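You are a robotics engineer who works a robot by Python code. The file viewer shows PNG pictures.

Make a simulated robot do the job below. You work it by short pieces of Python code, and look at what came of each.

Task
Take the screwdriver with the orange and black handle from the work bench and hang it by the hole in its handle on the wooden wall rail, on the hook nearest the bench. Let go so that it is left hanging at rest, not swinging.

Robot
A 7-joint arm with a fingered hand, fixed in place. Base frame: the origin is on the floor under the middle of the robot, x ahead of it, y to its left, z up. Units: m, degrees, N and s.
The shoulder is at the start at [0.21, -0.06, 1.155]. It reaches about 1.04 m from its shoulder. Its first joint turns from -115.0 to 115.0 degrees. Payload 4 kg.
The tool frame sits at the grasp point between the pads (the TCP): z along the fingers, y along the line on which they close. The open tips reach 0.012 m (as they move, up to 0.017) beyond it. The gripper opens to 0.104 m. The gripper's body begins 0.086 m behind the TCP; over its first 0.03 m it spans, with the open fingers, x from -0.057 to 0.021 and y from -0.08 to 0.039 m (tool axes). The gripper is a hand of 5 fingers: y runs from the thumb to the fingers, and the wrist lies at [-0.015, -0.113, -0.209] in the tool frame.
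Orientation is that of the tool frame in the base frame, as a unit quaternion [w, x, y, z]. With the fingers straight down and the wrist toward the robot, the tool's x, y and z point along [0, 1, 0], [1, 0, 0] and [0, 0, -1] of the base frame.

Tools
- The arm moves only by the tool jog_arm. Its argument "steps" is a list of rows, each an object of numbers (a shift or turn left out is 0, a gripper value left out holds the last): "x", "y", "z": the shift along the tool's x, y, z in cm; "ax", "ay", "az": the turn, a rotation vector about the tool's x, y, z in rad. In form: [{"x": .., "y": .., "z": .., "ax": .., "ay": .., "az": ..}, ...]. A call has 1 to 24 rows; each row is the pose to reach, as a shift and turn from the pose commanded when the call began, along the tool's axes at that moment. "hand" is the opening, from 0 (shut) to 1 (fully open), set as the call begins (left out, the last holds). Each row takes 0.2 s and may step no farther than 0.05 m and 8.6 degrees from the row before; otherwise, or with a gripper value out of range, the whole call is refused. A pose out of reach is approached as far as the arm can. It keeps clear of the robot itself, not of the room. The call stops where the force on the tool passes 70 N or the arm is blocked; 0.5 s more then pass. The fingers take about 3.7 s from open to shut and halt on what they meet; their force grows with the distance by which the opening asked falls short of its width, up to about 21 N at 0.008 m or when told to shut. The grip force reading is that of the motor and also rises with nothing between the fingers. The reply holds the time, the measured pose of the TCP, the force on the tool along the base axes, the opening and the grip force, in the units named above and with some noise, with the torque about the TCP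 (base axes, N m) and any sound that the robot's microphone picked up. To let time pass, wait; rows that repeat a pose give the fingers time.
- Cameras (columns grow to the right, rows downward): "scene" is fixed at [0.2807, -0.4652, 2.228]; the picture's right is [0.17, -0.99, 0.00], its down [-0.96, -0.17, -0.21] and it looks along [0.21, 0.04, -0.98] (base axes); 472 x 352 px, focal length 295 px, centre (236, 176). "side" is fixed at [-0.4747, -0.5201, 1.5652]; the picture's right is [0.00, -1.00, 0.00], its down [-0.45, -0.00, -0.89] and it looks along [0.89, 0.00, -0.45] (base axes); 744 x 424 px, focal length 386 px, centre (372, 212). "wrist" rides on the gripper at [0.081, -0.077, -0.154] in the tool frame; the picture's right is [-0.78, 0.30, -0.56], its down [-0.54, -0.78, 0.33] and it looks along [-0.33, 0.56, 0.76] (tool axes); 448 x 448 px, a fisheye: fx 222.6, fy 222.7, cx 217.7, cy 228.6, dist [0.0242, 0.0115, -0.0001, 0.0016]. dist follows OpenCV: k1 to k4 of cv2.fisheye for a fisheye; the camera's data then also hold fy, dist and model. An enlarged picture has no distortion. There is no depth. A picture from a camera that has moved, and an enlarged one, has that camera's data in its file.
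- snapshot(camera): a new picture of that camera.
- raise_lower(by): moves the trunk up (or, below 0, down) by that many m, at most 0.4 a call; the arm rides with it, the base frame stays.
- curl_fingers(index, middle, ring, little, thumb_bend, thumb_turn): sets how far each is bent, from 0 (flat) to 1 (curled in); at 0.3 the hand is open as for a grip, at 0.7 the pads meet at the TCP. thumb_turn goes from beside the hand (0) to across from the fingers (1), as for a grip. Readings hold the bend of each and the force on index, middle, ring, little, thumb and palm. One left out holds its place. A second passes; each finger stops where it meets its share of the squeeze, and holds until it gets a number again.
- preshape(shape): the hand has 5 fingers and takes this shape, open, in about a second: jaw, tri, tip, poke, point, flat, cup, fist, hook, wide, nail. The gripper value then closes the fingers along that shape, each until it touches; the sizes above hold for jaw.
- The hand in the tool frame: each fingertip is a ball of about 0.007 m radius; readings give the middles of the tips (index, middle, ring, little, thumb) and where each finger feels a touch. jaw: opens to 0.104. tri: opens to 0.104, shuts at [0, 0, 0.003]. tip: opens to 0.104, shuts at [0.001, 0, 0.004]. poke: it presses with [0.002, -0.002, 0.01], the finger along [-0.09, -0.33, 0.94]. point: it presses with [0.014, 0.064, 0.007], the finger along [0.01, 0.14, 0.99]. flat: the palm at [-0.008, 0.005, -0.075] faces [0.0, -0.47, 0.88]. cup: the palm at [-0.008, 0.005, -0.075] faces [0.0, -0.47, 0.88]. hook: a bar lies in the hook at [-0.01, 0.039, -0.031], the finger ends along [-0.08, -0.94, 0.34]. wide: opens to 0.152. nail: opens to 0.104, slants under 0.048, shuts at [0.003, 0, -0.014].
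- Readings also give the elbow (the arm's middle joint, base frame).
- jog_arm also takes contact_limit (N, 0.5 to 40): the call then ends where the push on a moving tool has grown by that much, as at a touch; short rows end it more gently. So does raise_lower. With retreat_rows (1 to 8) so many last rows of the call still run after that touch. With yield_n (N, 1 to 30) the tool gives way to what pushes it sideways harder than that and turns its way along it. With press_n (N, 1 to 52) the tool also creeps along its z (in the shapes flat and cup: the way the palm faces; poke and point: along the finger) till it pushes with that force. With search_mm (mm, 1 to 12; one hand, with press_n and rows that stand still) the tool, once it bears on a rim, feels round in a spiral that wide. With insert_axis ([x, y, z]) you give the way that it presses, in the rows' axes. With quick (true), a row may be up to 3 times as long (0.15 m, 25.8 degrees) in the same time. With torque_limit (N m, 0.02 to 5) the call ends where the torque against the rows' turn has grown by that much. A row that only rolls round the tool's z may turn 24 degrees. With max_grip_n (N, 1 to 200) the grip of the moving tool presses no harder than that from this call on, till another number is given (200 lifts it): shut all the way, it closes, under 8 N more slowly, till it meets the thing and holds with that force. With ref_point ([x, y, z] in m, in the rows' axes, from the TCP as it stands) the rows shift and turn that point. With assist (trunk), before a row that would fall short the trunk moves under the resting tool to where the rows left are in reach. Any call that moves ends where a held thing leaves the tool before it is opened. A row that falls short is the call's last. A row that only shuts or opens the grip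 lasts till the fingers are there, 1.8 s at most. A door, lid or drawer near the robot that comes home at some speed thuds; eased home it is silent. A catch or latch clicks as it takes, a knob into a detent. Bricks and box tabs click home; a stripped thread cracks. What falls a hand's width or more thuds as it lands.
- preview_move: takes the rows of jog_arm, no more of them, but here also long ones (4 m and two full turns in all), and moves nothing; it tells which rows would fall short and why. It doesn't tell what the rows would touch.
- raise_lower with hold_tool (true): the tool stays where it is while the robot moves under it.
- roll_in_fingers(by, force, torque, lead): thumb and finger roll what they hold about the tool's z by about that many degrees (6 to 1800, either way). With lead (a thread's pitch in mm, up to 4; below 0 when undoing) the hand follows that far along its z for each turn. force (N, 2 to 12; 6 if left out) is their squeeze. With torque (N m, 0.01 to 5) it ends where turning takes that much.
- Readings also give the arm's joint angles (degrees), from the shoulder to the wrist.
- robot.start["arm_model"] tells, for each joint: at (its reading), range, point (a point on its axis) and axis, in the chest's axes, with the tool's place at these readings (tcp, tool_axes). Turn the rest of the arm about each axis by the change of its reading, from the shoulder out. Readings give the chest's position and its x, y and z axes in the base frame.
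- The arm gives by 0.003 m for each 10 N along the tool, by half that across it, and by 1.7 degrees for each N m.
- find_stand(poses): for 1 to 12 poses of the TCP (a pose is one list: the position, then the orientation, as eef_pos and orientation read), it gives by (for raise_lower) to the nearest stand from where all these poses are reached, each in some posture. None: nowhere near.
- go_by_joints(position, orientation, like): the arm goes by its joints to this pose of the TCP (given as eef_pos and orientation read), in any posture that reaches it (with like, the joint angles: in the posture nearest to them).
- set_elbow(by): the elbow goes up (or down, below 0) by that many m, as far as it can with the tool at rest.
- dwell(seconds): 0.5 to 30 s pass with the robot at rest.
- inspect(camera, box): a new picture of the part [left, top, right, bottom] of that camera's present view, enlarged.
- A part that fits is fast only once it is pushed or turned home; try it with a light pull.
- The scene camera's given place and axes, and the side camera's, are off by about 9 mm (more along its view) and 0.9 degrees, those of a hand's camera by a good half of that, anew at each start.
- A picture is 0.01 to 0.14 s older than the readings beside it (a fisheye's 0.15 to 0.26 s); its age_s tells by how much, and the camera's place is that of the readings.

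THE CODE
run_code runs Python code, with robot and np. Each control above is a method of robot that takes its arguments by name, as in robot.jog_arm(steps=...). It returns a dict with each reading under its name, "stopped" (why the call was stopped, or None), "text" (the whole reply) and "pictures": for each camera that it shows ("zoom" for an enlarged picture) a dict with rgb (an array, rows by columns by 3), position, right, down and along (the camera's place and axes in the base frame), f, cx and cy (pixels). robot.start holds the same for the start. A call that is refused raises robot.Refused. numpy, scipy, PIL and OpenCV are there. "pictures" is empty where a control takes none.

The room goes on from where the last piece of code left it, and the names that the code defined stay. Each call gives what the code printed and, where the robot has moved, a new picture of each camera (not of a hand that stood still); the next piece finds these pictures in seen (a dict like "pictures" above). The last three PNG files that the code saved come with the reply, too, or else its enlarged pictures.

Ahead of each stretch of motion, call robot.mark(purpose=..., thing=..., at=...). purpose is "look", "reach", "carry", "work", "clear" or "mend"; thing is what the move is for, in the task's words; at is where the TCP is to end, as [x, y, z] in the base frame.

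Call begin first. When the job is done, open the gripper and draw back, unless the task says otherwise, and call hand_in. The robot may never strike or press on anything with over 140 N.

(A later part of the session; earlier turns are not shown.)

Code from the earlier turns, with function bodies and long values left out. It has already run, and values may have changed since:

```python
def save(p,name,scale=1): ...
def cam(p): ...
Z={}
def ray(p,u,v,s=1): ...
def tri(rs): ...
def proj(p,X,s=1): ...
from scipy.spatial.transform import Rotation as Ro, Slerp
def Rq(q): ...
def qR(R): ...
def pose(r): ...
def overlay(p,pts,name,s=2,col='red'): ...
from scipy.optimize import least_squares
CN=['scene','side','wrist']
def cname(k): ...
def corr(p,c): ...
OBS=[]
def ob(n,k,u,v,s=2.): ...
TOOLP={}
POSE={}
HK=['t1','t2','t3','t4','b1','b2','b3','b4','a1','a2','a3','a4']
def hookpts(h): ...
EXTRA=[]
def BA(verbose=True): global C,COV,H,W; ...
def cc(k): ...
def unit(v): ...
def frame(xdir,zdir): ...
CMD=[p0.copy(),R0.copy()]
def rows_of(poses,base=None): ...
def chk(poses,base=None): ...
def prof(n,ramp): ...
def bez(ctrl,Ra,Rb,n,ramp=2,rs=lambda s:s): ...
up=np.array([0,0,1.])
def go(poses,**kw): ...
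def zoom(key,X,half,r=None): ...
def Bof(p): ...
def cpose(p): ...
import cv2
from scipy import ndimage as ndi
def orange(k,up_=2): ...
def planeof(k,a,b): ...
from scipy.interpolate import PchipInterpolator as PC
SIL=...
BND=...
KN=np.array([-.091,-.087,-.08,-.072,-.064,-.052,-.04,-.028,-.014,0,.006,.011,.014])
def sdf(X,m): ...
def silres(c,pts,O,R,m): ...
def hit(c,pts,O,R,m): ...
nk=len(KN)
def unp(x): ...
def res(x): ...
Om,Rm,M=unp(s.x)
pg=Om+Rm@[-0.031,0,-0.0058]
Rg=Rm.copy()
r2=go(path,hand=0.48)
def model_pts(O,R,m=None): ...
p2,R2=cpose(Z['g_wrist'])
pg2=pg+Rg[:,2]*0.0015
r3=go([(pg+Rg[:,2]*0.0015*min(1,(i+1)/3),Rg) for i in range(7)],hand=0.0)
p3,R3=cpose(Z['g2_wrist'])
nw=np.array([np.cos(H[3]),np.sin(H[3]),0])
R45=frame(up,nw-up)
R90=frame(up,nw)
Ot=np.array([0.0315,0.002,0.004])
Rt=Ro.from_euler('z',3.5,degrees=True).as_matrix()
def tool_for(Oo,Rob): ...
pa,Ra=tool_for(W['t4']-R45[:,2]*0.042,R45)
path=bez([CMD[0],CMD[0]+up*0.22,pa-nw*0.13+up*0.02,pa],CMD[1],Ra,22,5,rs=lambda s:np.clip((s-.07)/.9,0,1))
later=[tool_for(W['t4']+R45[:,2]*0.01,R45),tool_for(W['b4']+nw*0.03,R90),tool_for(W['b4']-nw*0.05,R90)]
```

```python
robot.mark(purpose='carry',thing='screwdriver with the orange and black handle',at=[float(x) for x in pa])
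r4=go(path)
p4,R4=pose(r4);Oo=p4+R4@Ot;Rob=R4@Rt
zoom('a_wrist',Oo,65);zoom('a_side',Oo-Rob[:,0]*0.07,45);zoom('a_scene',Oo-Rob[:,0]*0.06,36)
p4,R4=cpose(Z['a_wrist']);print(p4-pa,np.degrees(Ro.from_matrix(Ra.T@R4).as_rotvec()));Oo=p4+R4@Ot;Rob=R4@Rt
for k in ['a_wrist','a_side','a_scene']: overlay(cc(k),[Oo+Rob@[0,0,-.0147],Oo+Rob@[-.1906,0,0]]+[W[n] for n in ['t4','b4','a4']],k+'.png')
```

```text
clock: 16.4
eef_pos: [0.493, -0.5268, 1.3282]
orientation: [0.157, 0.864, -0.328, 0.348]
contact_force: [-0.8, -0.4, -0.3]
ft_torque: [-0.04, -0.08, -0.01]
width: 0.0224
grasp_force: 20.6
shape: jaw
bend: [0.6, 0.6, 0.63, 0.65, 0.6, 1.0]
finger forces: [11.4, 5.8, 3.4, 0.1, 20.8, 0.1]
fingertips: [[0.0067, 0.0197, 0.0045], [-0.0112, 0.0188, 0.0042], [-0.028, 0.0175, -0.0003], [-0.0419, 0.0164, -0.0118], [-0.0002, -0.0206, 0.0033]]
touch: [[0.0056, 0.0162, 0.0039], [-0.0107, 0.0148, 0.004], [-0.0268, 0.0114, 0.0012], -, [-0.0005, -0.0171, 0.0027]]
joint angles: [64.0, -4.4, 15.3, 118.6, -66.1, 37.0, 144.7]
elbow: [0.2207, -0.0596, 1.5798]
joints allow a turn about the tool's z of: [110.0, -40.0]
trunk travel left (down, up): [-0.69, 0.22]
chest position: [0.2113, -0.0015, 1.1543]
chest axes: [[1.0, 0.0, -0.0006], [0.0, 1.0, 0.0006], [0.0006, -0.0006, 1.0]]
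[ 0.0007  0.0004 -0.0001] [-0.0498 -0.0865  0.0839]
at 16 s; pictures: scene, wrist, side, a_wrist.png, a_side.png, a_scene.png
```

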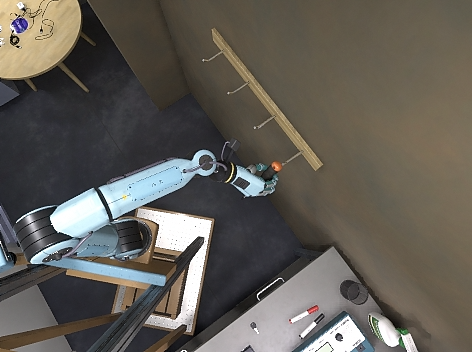

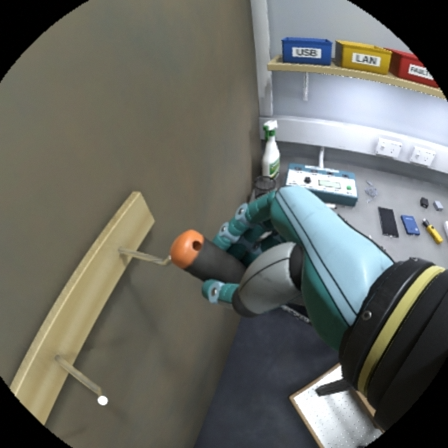

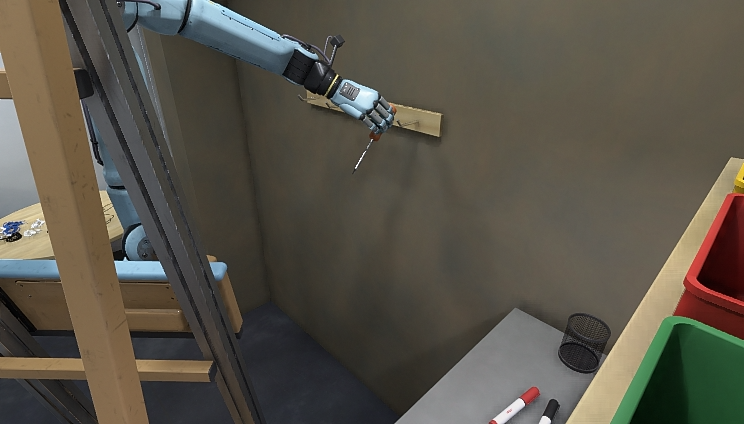

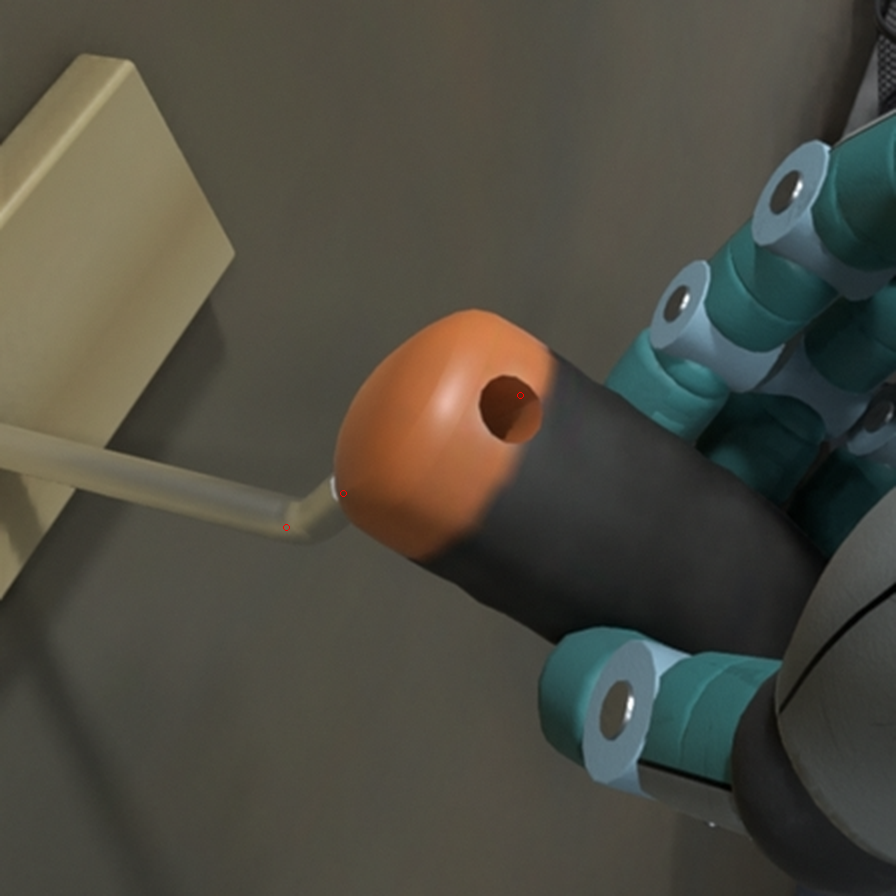

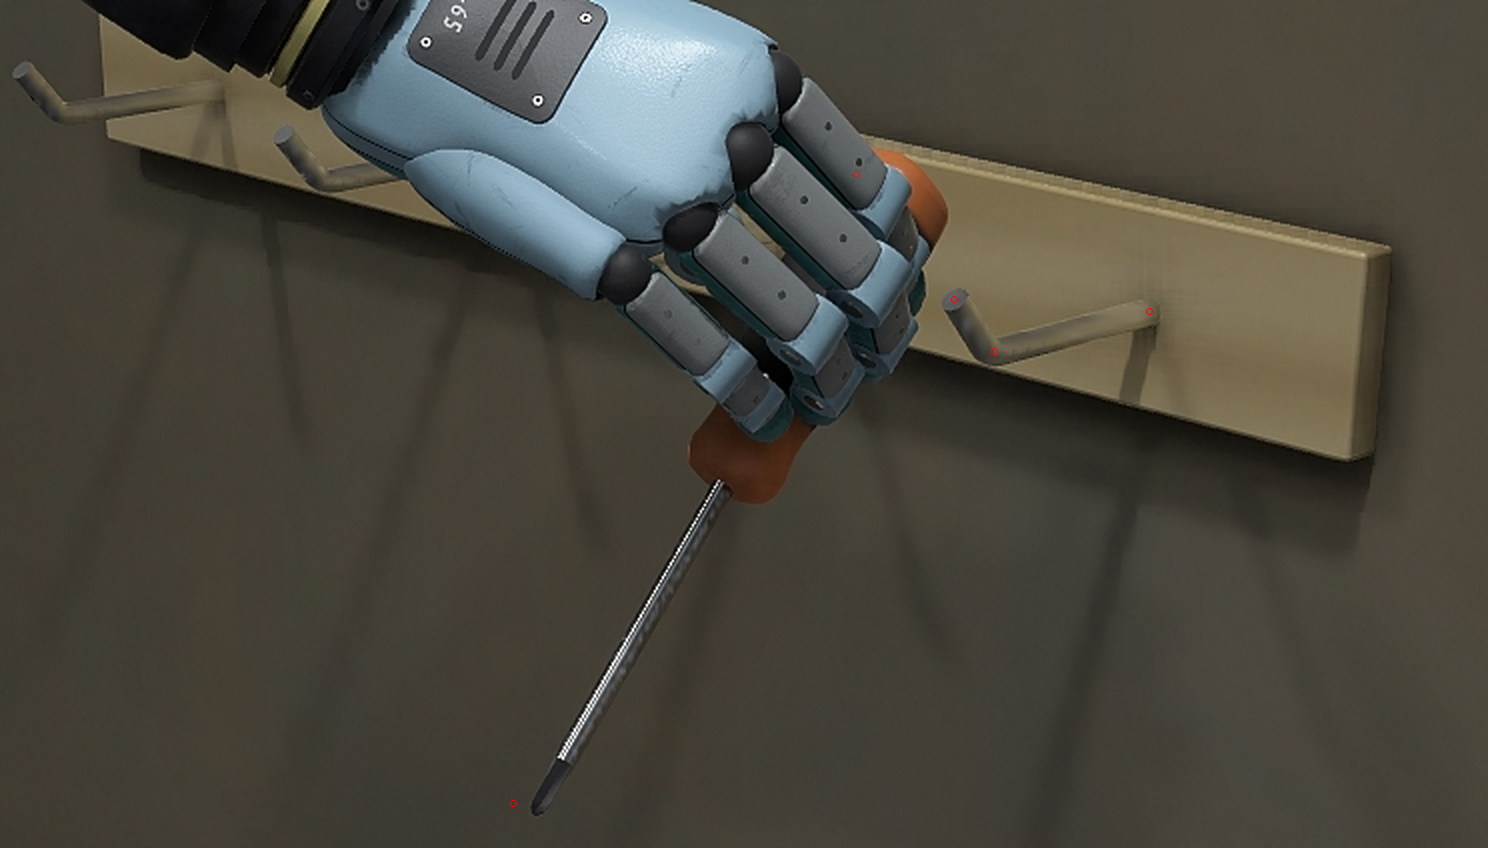

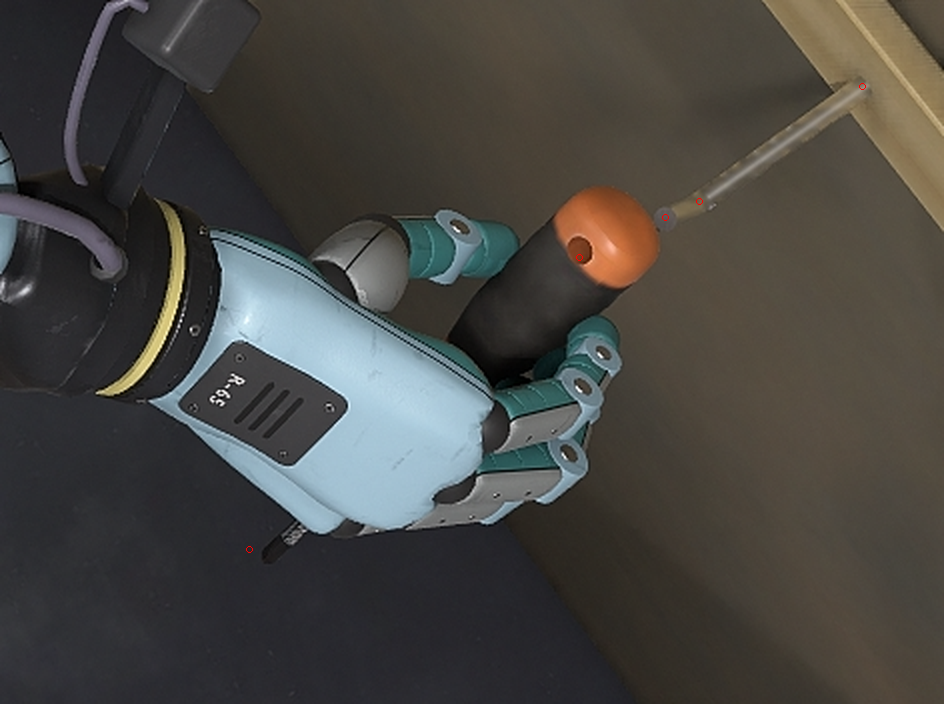

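```python
mid=(Oo+W['t4'])/2
zoom('b_scene',mid,14);zoom('b_side',mid,16);zoom('b_wrist',W['t4']-R45[:,2]*0.025,34)
```

```text
at 16 s; pictures: b_scene.png, b_side.png, b_wrist.png
```

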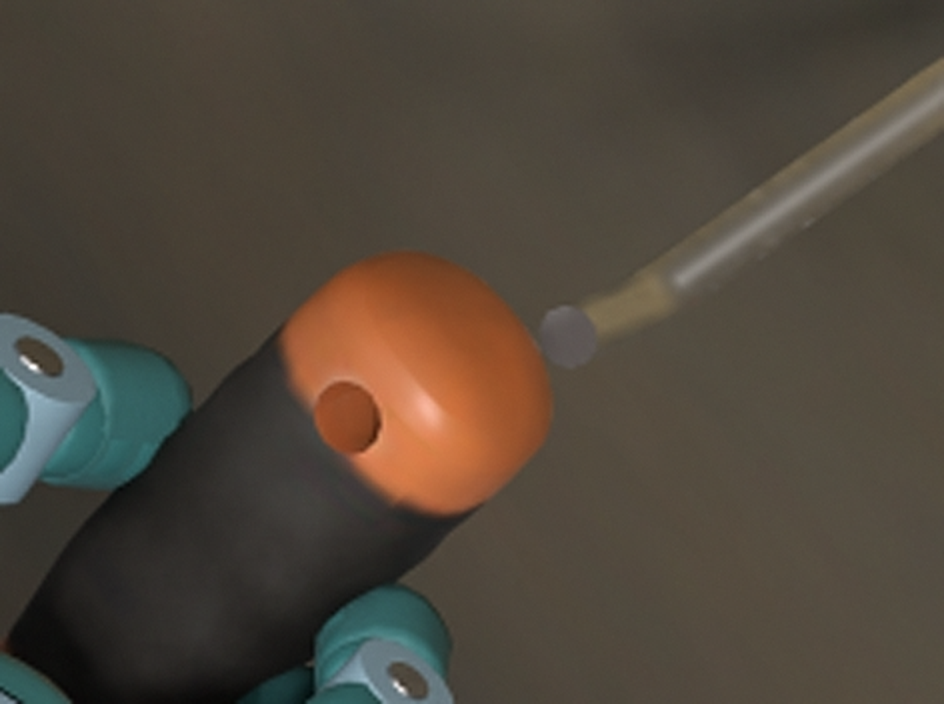

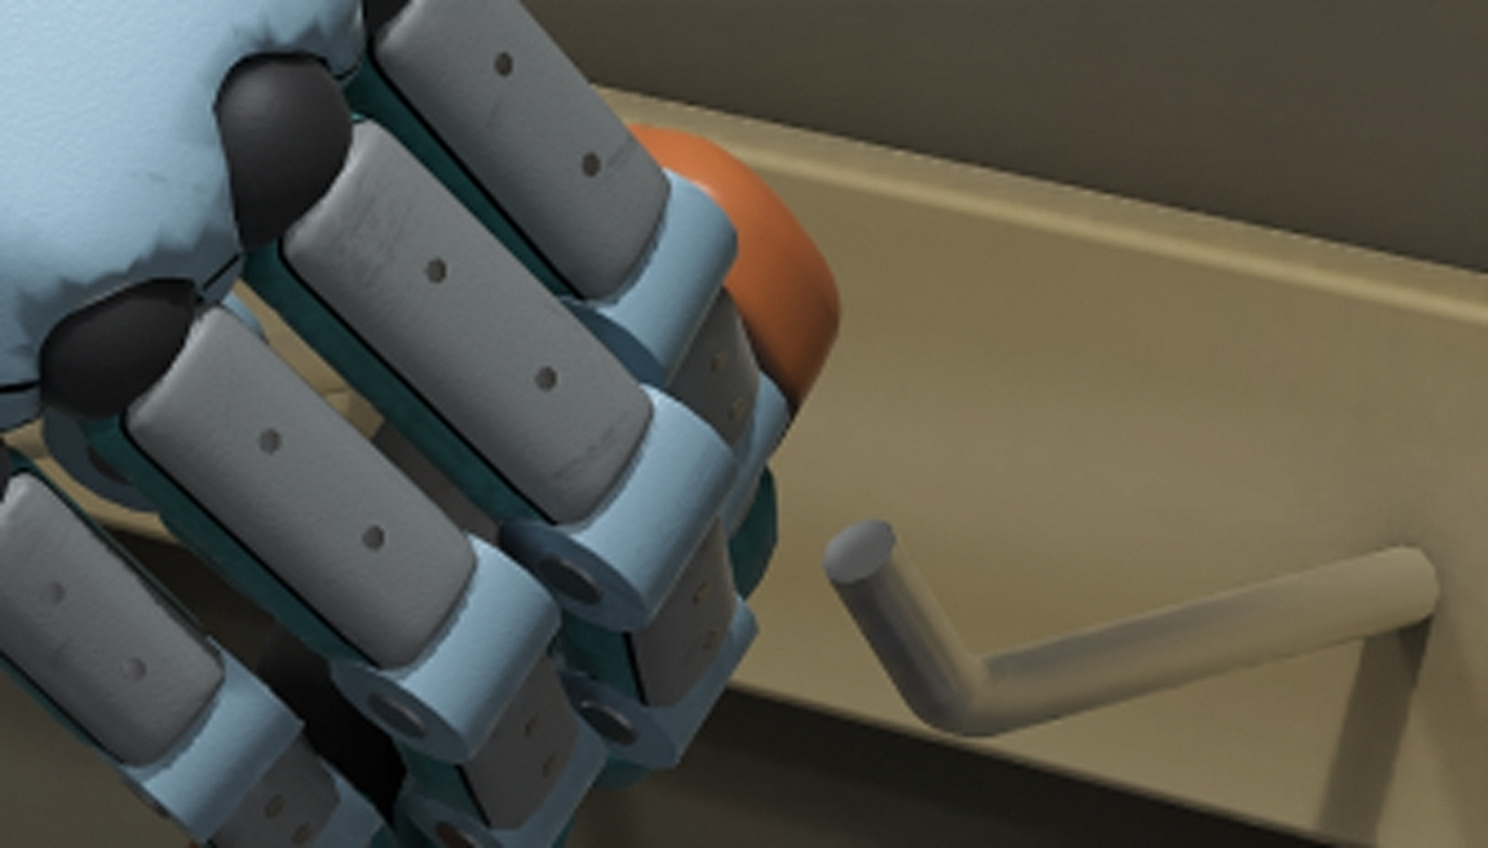

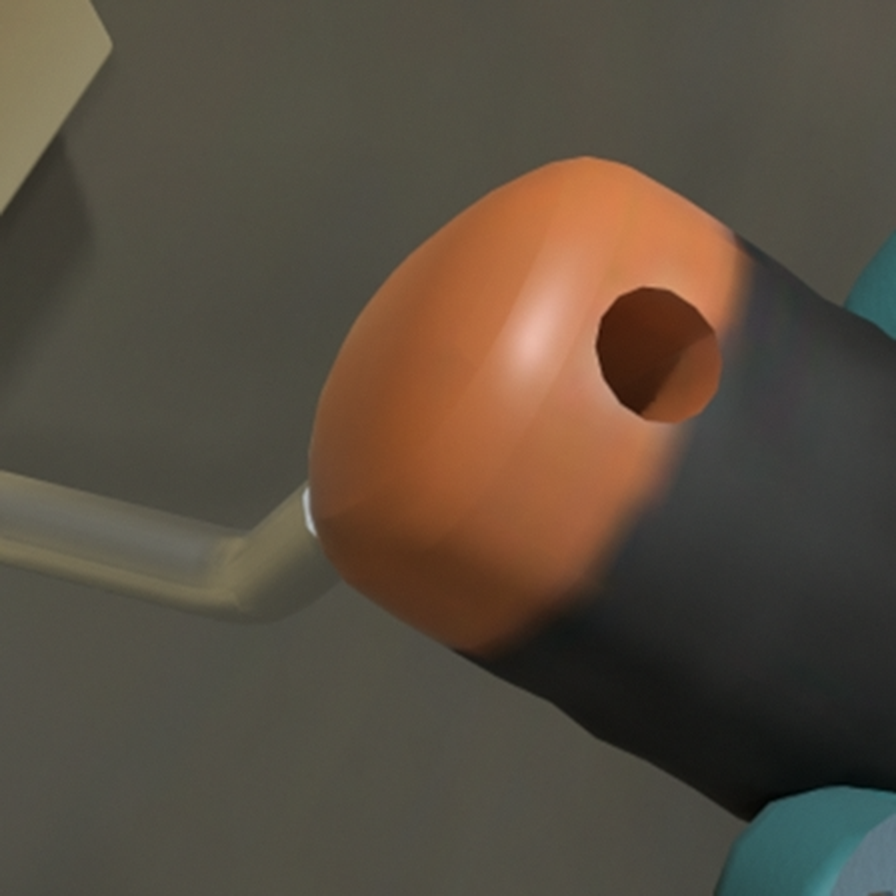

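```python
zoom('b2_wrist',(W['a4']+W['cfb'])/2,45);zoom('b3_wrist',(W['t3']+W['a3'])/2,38);zoom('b2_scene',Oo+Rob@[-.185,0,0],12)
```

```text
at 16 s; pictures: b2_wrist.png, b3_wrist.png, b2_scene.png
```

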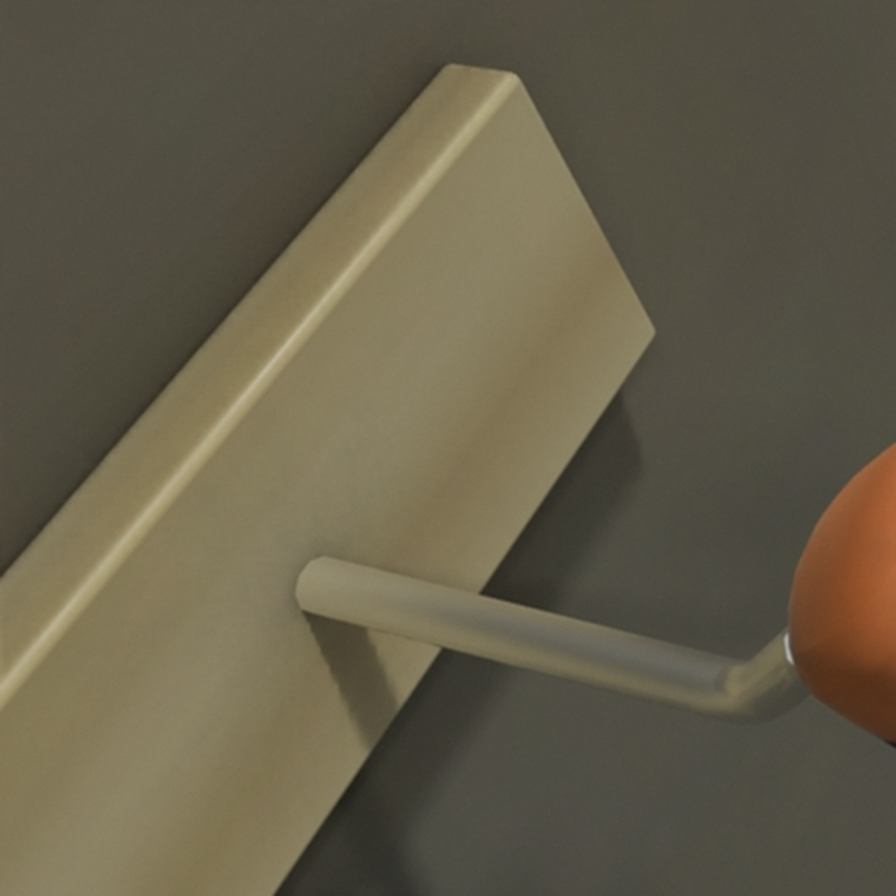

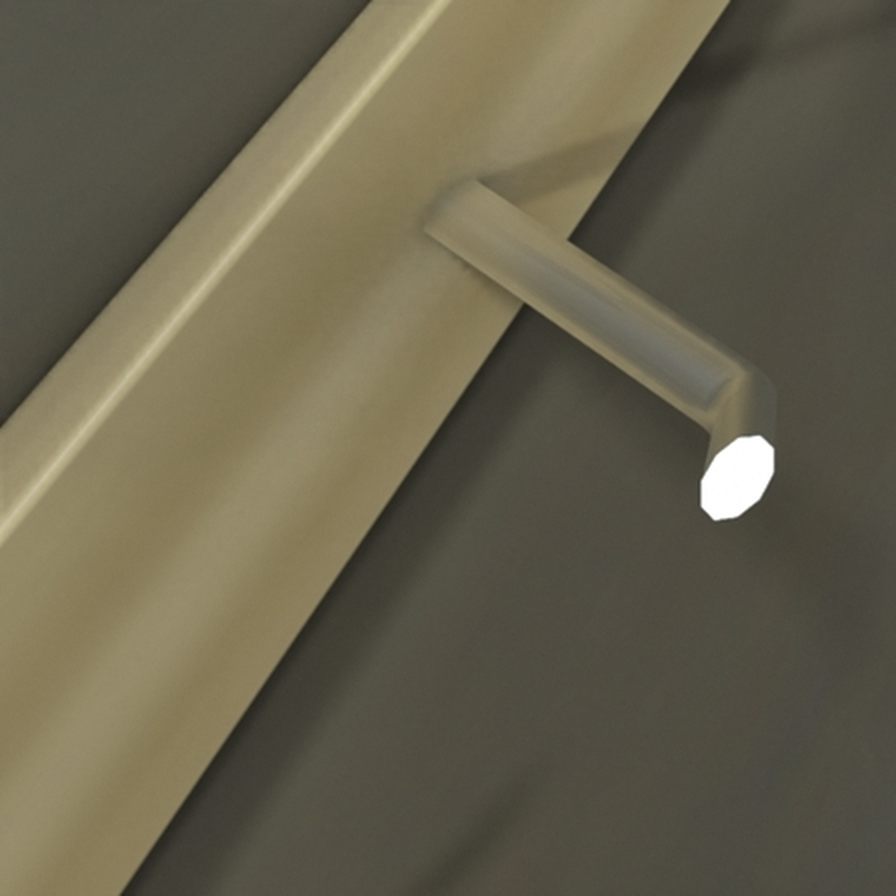

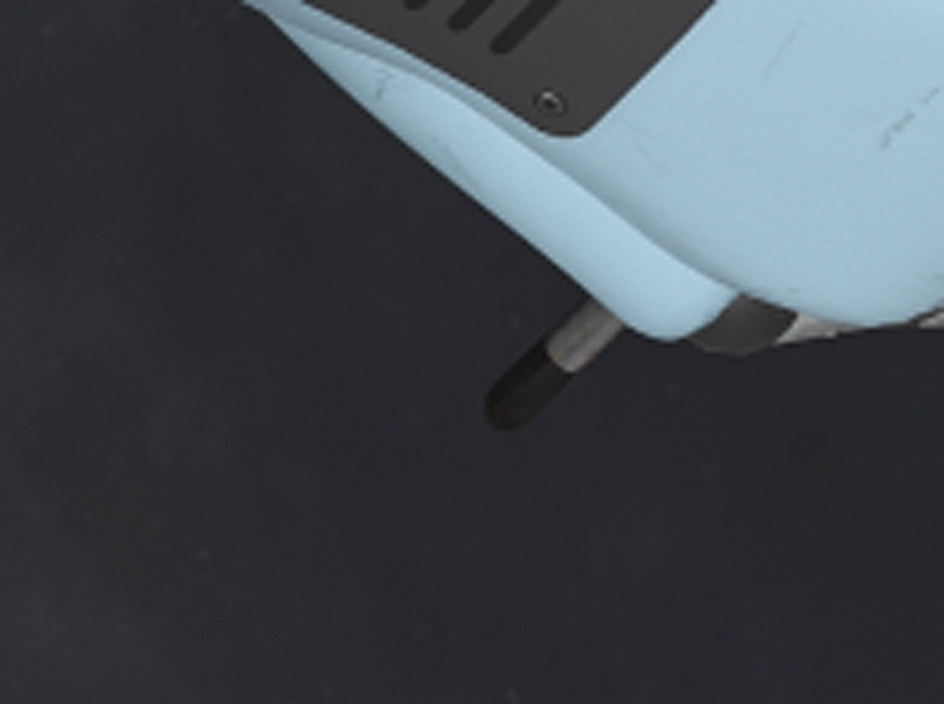

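```python
print([Z[k]['position'] for k in ['a_wrist','b_wrist','b2_wrist','b3_wrist']])
ob('t4','b_scene',568.5,336.5,2);ob('t4','b_side',860,552,2);ob('b4','b_side',972,698,4);ob('a4','b_side',1410,584,5)
ob('t3','b3_wrist',737.5,478,2);ob('a3','b3_wrist',452,207,4);ob('a4','b2_wrist',316,584,4);ob('b4','b_wrist',254,575,4);ob('cft','b2_wrist',513,78,4);ob('cfb','b2_wrist',654,331,4)
ob('hole','g_wrist',399,342,3)
ob('hole2','b_scene',348,417,2);ob('hole2','b_wrist',659,355,3)
ob('tip2','a_side',537,814,2);ob('tip2','b2_scene',498,420,6)
GRP={'hand_wrist':0,'r_wrist':0,'f_wrist':0,'p_wrist':1,'p2_wrist':1,'p3_wrist':1,'g_wrist':2,'a_wrist':3,'b_wrist':3,'b2_wrist':3,'b3_wrist':3}
def BA(verbose=True):
    global C,W,H,G
    names=sorted({o[0] for o in OBS if o[0] not in HK});ng=max(GRP.values())+1
    x0=[np.zeros(18),H]
    for n in names:
        if n in TOOLP: x0.append(TOOLP[n][0])
        else: x0.append(tri([ray(Z[o[1]],o[2],o[3],2) for o in OBS if o[0]==n])[0])
    x0=np.concatenate(x0+[np.zeros(6*ng)])
    def unpack(x):
        C={c:x[6*i:6*i+6] for i,c in enumerate(CN)}; W=hookpts(x[18:27])
        for i,n in enumerate(names): W[n]=x[27+3*i:30+3*i]
        return C,W,x[-6*ng:].reshape(ng,6)
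    def res(x):
        C,W,G=unpack(x); ks={o[1] for o in OBS}
        c0={k:corr(Z[k],C[cname(k)]) for k in ks}; c1={k:corr(Z[k],C[cname(k)]+G[GRP[k]]) if k in GRP else c0[k] for k in ks}; r=[]
        for n,k,u,v,s in OBS:
            X=W[n];c=c1[k]
            if n in TOOLP: X=POSE[k][0]+POSE[k][1]@X;c=c0[k];s=s*1.5
            r+=list((proj(c,X,2)-[u,v])/s)
        for c,f in zip(CN,[1,1,.55]): r+=list(C[c]/(f*np.array([.006,.006,.009,.011,.011,.011])))
        r+=list((G/np.array([.0007]*3+[.002]*3)).ravel())
        for n in TOOLP:
            if n in W: r+=list((W[n]-TOOLP[n][0])/TOOLP[n][1])
        r+=[(W['cft'][2]-W['cft1'][2])/.0005,(W['cfb'][2]-W['cfb1'][2])/.0005]
        for f in EXTRA: r+=list(f(W))
        return np.array(r)
    s=least_squares(res,x0,x_scale=0.01)
    C,W,G=unpack(s.x);H=s.x[18:27];sd=np.sqrt(np.diag(np.linalg.inv(s.jac.T@s.jac)))
    print('cost',2*s.cost,'n',len(s.fun)-len(x0))
    for c in CN: print(c,C[c][:3]*1000,np.degrees(C[c][3:]))
    print(G*1000)
    print('hook',H[:3],sd[18:21],'yaw',np.degrees([H[3],sd[21]]),'sp',H[4],'Lt',H[5],'at',np.degrees([H[6],sd[24]]),'Lr',H[7],'ar',np.degrees(H[8]))
    for i,o in enumerate(OBS):
        if np.abs(s.fun[2*i:2*i+2]).max()>1.5: print('  big',o,s.fun[2*i:2*i+2])
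def cc(k): return corr(Z[k],C[cname(k)]+(G[GRP[k]] if k in GRP else 0))
BA()
SIL2={'b_scene':[(10,637),(45,576),(85,522),(120,488),(195,411),(225,377),(255,351),(285,321),(320,287),(360,261),(405,251),(450,262),(495,294),(530,335),(552,390),(547,432),(520,470),(484,504),(440,545),(400,580)],
'b_side':[(635,124),(670,128),(710,141),(750,170),(790,216),(820,261),(840,308),(833,345),(815,380),(798,410)],
'b_wrist':[(890,337),(845,306),(790,274),(733,231),(680,196),(630,166),(587,156),(540,169),(480,202),(420,246),(370,300),(330,370),(311,440),(309,480),(320,540),(348,583),(400,618),(455,650),(510,682),(552,702),(597,738),(650,764),(700,793),(745,819)],
'a_side':[(716,408),(697,432),(689,452),(695,473),(712,488),(745,501),(765,503),(783,488),(793,460),(810,433)],
'a_wrist':[(700,448),(745,478),(790,517),(825,557)]}
BND2={'b_scene':[(283,350),(292,385),(310,412),(360,473),(392,500),(420,509),(455,513)],'b_wrist':[(748,265),(742,310),(690,430),(665,490),(625,540),(595,590),(540,625)]}
CAM={k:cc(k) for k in list(SIL)+list(SIL2)}
Oa,Ra_=Om+W['hole']-(Om+Rm@[0,-.0002,-.0146]),Rm.copy()
def unp2(x):
    m=dict(a=x[18:18+nk],b=x[18+nk:],e=x[12],s=x[13:15],h=np.r_[0,x[15:17]],L=x[17])
    return (Oa+Ra_@x[:3],Ra_@Ro.from_rotvec(x[3:6]).as_matrix()),(Oo+Rob@x[6:9],Rob@Ro.from_rotvec(x[9:12]).as_matrix()),m
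def pr(k,X,uv):
    o,d=ray(CAM[k] if k in CAM else cc(k),*uv,2);return np.cross(X-o,d)
def res2(x):
    (o,R),(o2,R2),m=unp2(x)
    r=[silres(CAM[k],SIL[k],o,R,m)/.0003 for k in SIL]+[silres(CAM[k],SIL2[k],o2,R2,m)/.0003 for k in SIL2]
    for i in (0,1):
        for k in SIL: r.append((hit(CAM[k],BND[i][k],o,R,m)[:,0]-m['s'][i])/.0005)
    for k in BND2: r.append((hit(CAM[k],BND2[k],o2,R2,m)[:,0]-m['s'][0])/.0005)
    for n,k,u,v,s_ in OBS:
        if n=='hole': r.append(pr(k,o+R@m['h'],(u,v))/.00015)
        if n=='hole2': r.append(pr(k,o2+R2@m['h'],(u,v))/.00015)
        if n=='tip': r.append(pr(k,o+R[:,0]*m['L'],(u,v))/.0007)
        if n=='tip2': r.append(pr(k,o2+R2[:,0]*m['L'],(u,v))/.0007)
    r.append([sdf(m['h'],m)/.0003])
    q=m['b']/m['a']; r.append(np.diff(q)/.06)
    return np.concatenate(r)
s2=least_squares(res2,np.r_[np.zeros(12),M['e'],M['s'],0,-.0147,-.1906,M['a'],M['b']],x_scale=np.r_[[.001]*3,.03,.01,.01,[.001]*3,.03,.01,.01,.3,[.001]*(5+2*nk)],loss='soft_l1',max_nfev=30)
(o1_,R1_),(Ob,Rb),M2=unp2(s2.x);print(s2.cost,len(s2.fun),M2);print(s2.x[:12]);print('sd',np.sqrt(np.diag(np.linalg.pinv(s2.jac.T@s2.jac)))[:18])
nw=np.array([np.cos(H[3]),np.sin(H[3]),0]);R45=frame(up,nw-up);R90=frame(up,nw)
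print('object in hook frame mm',R45.T@(Ob-W['t4'])*1000,'rot',np.degrees(Ro.from_matrix(R45.T@Rb).as_rotvec()))
print('near mouth',R45.T@(Ob+Rb@M2['h']-W['t4'])*1000,'far mouth',R45.T@(Ob+Rb@[0,0,.015]-W['t4'])*1000)
print('in tool',R4.T@(Ob-p4),np.degrees(Ro.from_matrix(R4.T@Rb).as_rotvec()))
def raddist(k,uv,a,b):
    o,d=ray(cc(k),*uv,2);n=unit(np.cross(d,W[b]-W[a]));return (o-W[a])@n*1000
print('rod',[raddist('b_wrist',uv,'b4','a4') for uv in [(0,471),(200,521),(0,562),(200,613)]])
```

```text
[array([ 0.5131, -0.4307,  1.4919]), array([ 0.5131, -0.4307,  1.4919]), array([ 0.5131, -0.4307,  1.4919]), array([ 0.5131, -0.4307,  1.4919])]
cost 56.96958063370967 n 122
scene [ 7.3883 -2.9484  2.296 ] [-0.3378 -0.787   0.3257]
side [-4.0964 -3.4778 -2.3996] [-0.3695 -0.5747 -0.5389]
wrist [-3.8364  0.2158 -7.5146] [-0.2859  0.2904  0.5801]
[[-0.1066 -0.0444 -0.0731  0.3012  0.8324  0.4266]
 [ 0.2352  0.3704 -0.0412 -0.8282  0.4959 -0.0644]
 [-0.0254 -0.7732  0.0648  1.1252 -0.0346  0.1023]
 [-0.2612  0.3961 -0.2617 -1.0046 -0.6859  0.6528]]
hook [ 0.5308 -0.5662  1.3193] [0.0008 0.0007 0.0008] yaw [-45.074   0.082] sp 0.15027329986540547 Lt 0.024360744163317075 at [46.2305  0.5273] Lr 0.06872283858638259 ar 0.18720725686067521
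  big ('b2', 'r2_scene', 187, 184, 2) [-1.7405 -0.0642]
  big ('b4', 'b_wrist', 254, 575, 4) [-2.4586  0.143 ]
77.22748870652678 259 {'a': array([-0.0096,  0.0109,  0.0132,  0.0117,  0.0121,  0.0145,  0.0155,  0.0157,  0.016 ,  0.016 ,  0.0154,  0.0109,  0.0024]), 'b': array([-0.0079,  0.009 ,  0.012 ,  0.0107,  0.0113,  0.0135,  0.0152,  0.0152,  0.0151,  0.0153,  0.0151,  0.0117,  0.0026]), 'e': np.float64(2.636857074877541), 's': array([-0.0037, -0.0634]), 'h': array([ 0.    , -0.0005, -0.0148]), 'L': np.float64(-0.19038775724618465)}
[-0.0001  0.      0.0002  0.0144 -0.0068  0.002   0.0001 -0.0018  0.0026  0.0292 -0.0018 -0.0423]
sd [0.0001 0.0001 0.0002 0.0298 0.0025 0.0015 0.0001 0.0001 0.0002 0.0305 0.0034 0.0027 0.1143 0.0001 0.0002 0.0004 0.0002 0.0004]
object in hook frame mm [  0.5729  -3.1019 -38.2569] rot [ 1.6576 -0.1855 -2.3754]
near mouth [  0.61    -3.1506 -53.0631] far mouth [  0.5154  -3.5346 -23.2633]
in tool [0.0317 0.0002 0.0066] [ 1.677  -0.0513  1.0752]
rod [np.float64(3.570660092289261), np.float64(3.564739702946228), np.float64(-4.092390072794648), np.float64(-3.971838493190259)]
at 16 s; pictures: none, as the robot has not moved
```

```python
# hole frame held in the commanded tool frame
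Rh=Rb@Ro.from_euler('x',-0.9,degrees=True).as_matrix();Oh=Ob+Rb@[0,-.00025,0]
Ot=CMD[1].T@(Oh-CMD[0]);Rt=CMD[1].T@Rh
T4=W['t4'].copy()
def hk(x,y,z,pitch=0,roll=0):  # hole middle in the hook tip's frame, mm
    return tool_for(T4+R45@np.array([x,y,z])/1000,R45@Ro.from_euler('YX',[pitch,roll],degrees=True).as_matrix())
pb,Rb_=hk(0,0,-22)
path=bez([CMD[0],pb-R45[:,2]*0.007,pb],CMD[1],Rb_,5,2)
robot.mark(purpose='carry',thing='screwdriver with the orange and black handle',at=[float(x) for x in pb])
r5=go(path)
def boxof(k):
    c=cname(k);p=robot.start['pictures'][c];z=Z[k];s=z['f']/p['f'];h,w=z['rgb'].shape[:2]
    uc=p['cx']+(w/2-z['cx'])/s;vc=p['cy']+(h/2-z['cy'])/s;hh=h/2/s
    return [int(round(x)) for x in (uc-hh,vc-hh,uc+hh,vc+hh)]
def again(k,new):
    Z[new]=robot.inspect(camera=cname(k),box=boxof(k))['pictures']['zoom'];save(Z[new],new+'.png',2)
def track(k,new,uv,half):
    f=lambda k:cv2.resize(Z[k]['rgb'],None,fx=2,fy=2,interpolation=cv2.INTER_CUBIC)
    a,b=f(k),f(new);u,v=map(int,uv);m=cv2.matchTemplate(b,a[v-half:v+half,u-half:u+half],cv2.TM_CCOEFF_NORMED)
    _,q,_,l=cv2.minMaxLoc(m);return np.array([l[0]+half,l[1]+half])+np.array(uv)-[u,v],q
again('b_scene','c1_scene');again('b_side','c1_side');zoom('c1_wrist',T4-R45[:,2]*0.01,34)
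def shift(tag):
    a,qa=track('b_scene',tag+'_scene',(348,417),55);b,qb=track('b_side',tag+'_side',(780,260),75)
    Xa=Ob+Rb@M2['h'];b0=proj(cc('b_side'),Xa,2)
    X0,_=tri([ray(cc('b_scene'),348,417,2),ray(cc('b_side'),*b0,2)])
    X1,e=tri([ray(cc(tag+'_scene'),*a,2),ray(cc(tag+'_side'),*(b0+b-[780,260]),2)])
    print(a,qa,b,qb,e,'near mouth in hook frame',R45.T@(Xa+X1-X0-T4)*1000)
shift('c1')
```

```text
clock: 17.8
eef_pos: [0.5, -0.5361, 1.3155]
orientation: [0.158, 0.857, -0.346, 0.348]
contact_force: [0.7, 0.5, -1.3]
ft_torque: [-0.05, -0.03, 0.03]
width: 0.0221
grasp_force: 21.0
shape: jaw
bend: [0.6, 0.6, 0.62, 0.65, 0.59, 1.0]
finger forces: [10.8, 6.6, 3.4, 0.0, 20.8, 0.0]
fingertips: [[0.0056, 0.0199, 0.0041], [-0.0112, 0.0188, 0.0042], [-0.0264, 0.0178, -0.0002], [-0.0419, 0.0164, -0.0118], [-0.001, -0.0206, 0.0029]]
touch: [[0.0047, 0.0153, 0.0041], [-0.0109, 0.0151, 0.0044], [-0.0262, 0.0131, 0.0011], -, [-0.0008, -0.0176, 0.0029]]
joint angles: [63.6, -1.7, 16.0, 117.7, -68.1, 38.9, 149.0]
elbow: [0.2319, -0.0743, 1.5827]
joints allow a turn about the tool's z of: [100.0, -40.0]
trunk travel left (down, up): [-0.69, 0.22]
chest position: [0.2113, -0.0015, 1.1543]
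chest axes: [[1.0, 0.0, -0.0007], [0.0, 1.0, 0.0006], [0.0007, -0.0006, 1.0]]
[418 403] 0.9940003752708435 [865 392] 0.9099724888801575 [0.3, 0.3] near mouth in hook frame [ -1.4007  -1.5993 -35.5013]
at 18 s; pictures: scene, wrist, side, c1_scene.png, c1_side.png, c1_wrist.png
```

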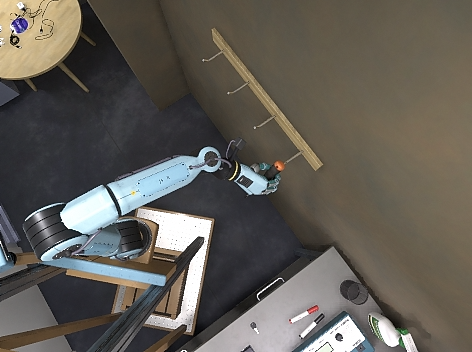

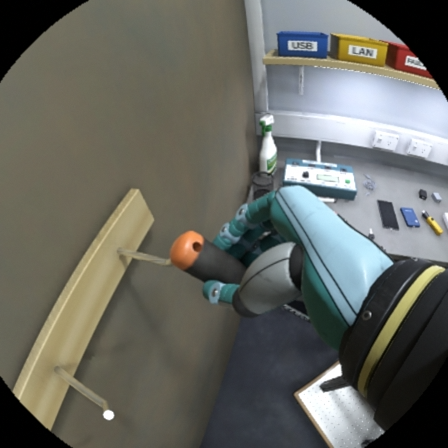

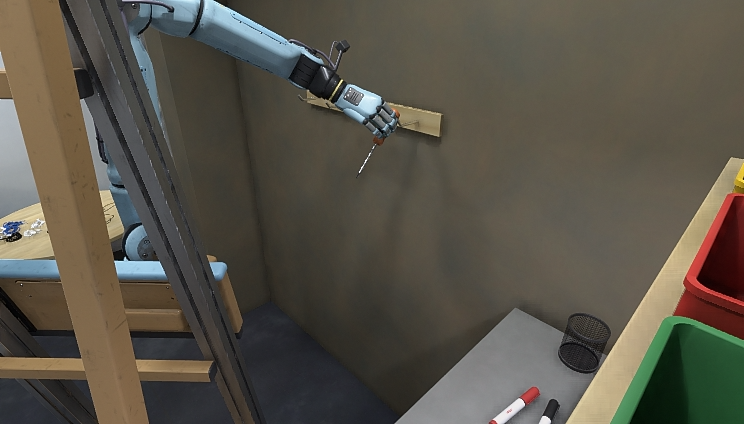

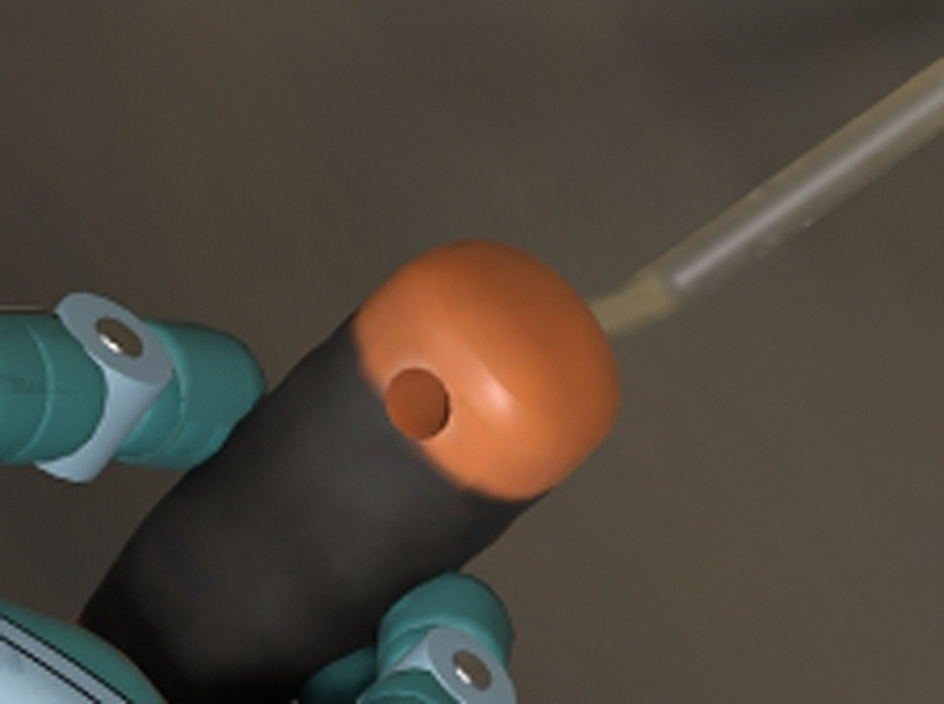

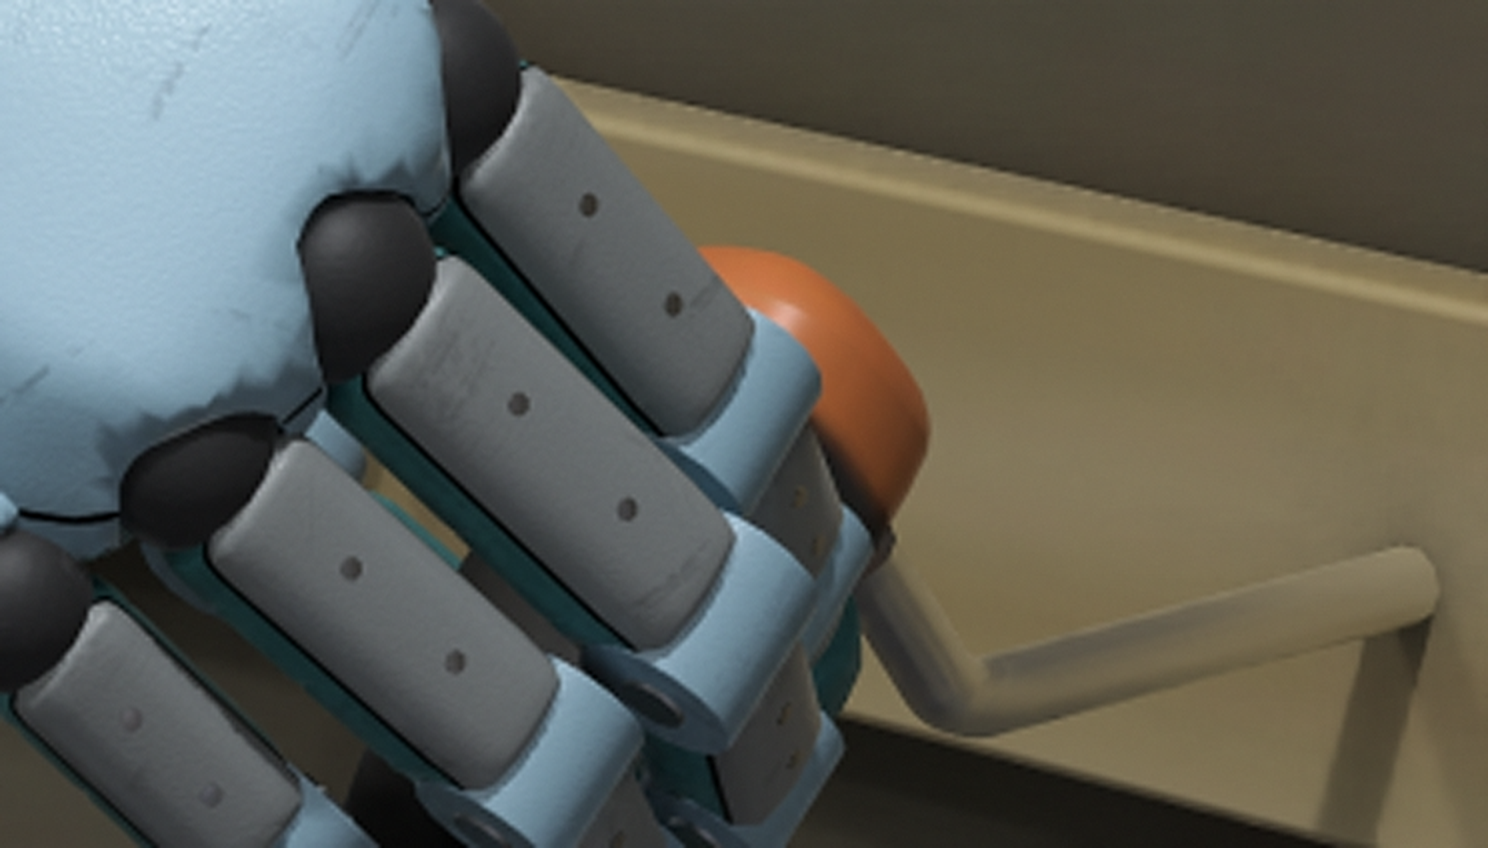

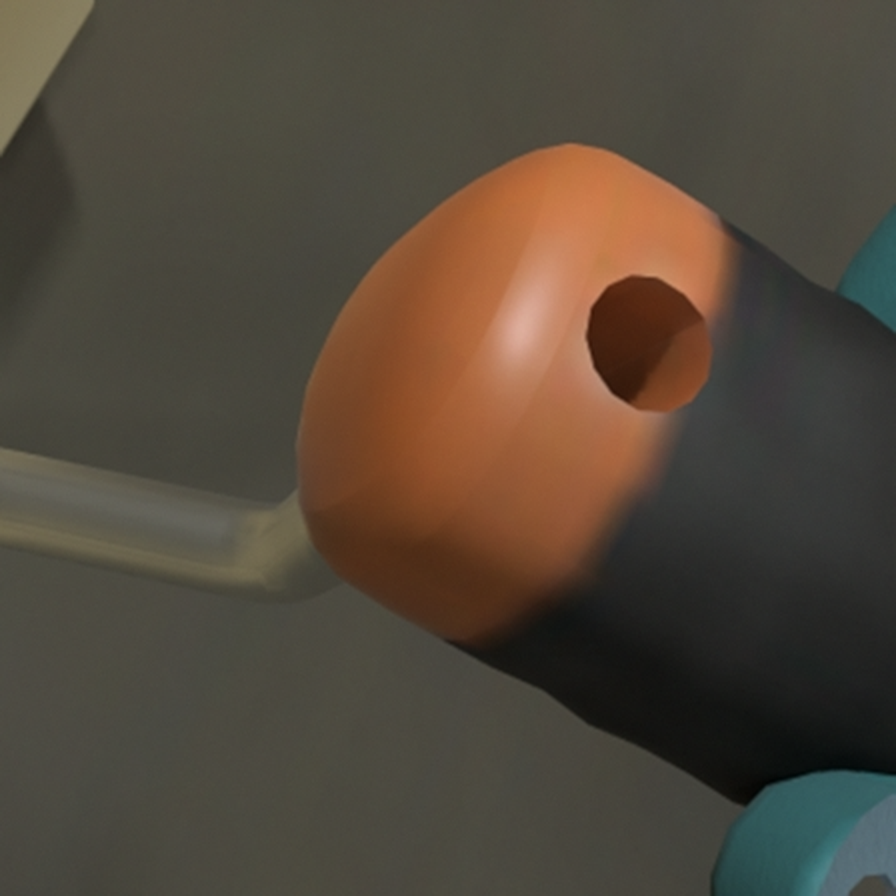

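```python
def oimg(k):
    im=cv2.resize(Z[k]['rgb'],None,fx=2,fy=2,interpolation=cv2.INTER_CUBIC).astype(np.float32)
    return ndi.gaussian_filter(im,(1.5,1.5,0))
def track_edge(k,new,pts,guess):
    a,b=oimg(k),oimg(new);m=np.zeros(a.shape[:2],np.uint8);cv2.polylines(m,[np.array(pts,np.int32)],False,1,22)
    vv,uu=np.nonzero(m);f=lambda im:(im[...,0]-im[...,1])/(im[...,0]+im[...,1]+10);fa,fb=f(a),f(b)
    s=least_squares(lambda d:ndi.map_coordinates(fb,[vv+d[1],uu+d[0]],order=1)-fa[vv,uu],np.array(guess,float)+.01,diff_step=1e-3)
    return s.x
def shift(tag,guess):
    a,qa=track('b_scene',tag+'_scene',(348,417),55);d=track_edge('b_side',tag+'_side',SIL2['b_side'][1:-1],guess)
    Xa=Ob+Rb@M2['h'];b0=proj(cc('b_side'),Xa,2)
    X0,_=tri([ray(cc('b_scene'),348,417,2),ray(cc('b_side'),*b0,2)])
    X1,e=tri([ray(cc(tag+'_scene'),*a,2),ray(cc(tag+'_side'),*(b0+d),2)])
    print(a,qa,d,e,'near mouth in hook frame',R45.T@(Xa+X1-X0-T4)*1000)
shift('c1',(90,120))
# expected picture shifts for the commanded move
Xe=Ob+Rb@[.01,0,.003];Xe2=T4+R45@[.01,0.00025,-.019]
print('side expected',proj(cc('b_side'),Xe2,2)-proj(cc('b_side'),Xe,2),'scene expected',proj(cc('b_scene'),T4+R45@[0,0,-.0368],2))
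print(track_edge('b_scene','c1_scene',SIL2['b_scene'][8:13],(70,-12)))
print('TCP reading shift',R45.T@(pose(r5)[0]-pose(r4)[0])*1000,'cam',R45.T@(cpose(Z['c1_wrist'])[0]-p4)*1000,'cmd',R45.T@(pb-pa)*1000)
print(np.degrees(Ro.from_matrix(Rb_.T@cpose(Z['c1_wrist'])[1]).as_rotvec()))
```

```text
[418 403] 0.9940003752708435 [ 88.7548 119.4184] [0.1, 0.1] near mouth in hook frame [ -0.6201  -1.2961 -36.4961]
side expected [103.9763 112.83  ] scene expected [426.069  404.7635]
[ 71.2686 -11.2141]
TCP reading shift [-0.8288  1.6115 17.1317] cam [-0.212   2.0276 17.364 ] cmd [-0.6643  1.9439 16.3306]
[-0.1815 -0.2446 -0.1662]
at 18 s; pictures: none, as the robot has not moved
```

```python
def nrm(k,uv): return (np.array(uv)/2-[Z[k]['cx'],Z[k]['cy']])/Z[k]['f']
a,q=track('b_wrist','c1_wrist',(659,355),80);print(a,q,(nrm('c1_wrist',a)-nrm('b_wrist',(659,355)))*175,'mm in hand')
zoom('c2_wrist',(W['a4']+W['cfb'])/2,45);zoom('c3_wrist',(W['t3']+W['a3'])/2,38)
```

```text
[649 344] 0.9959726333618164 [0.1636 0.9315] mm in hand
at 18 s; pictures: c2_wrist.png, c3_wrist.png
```

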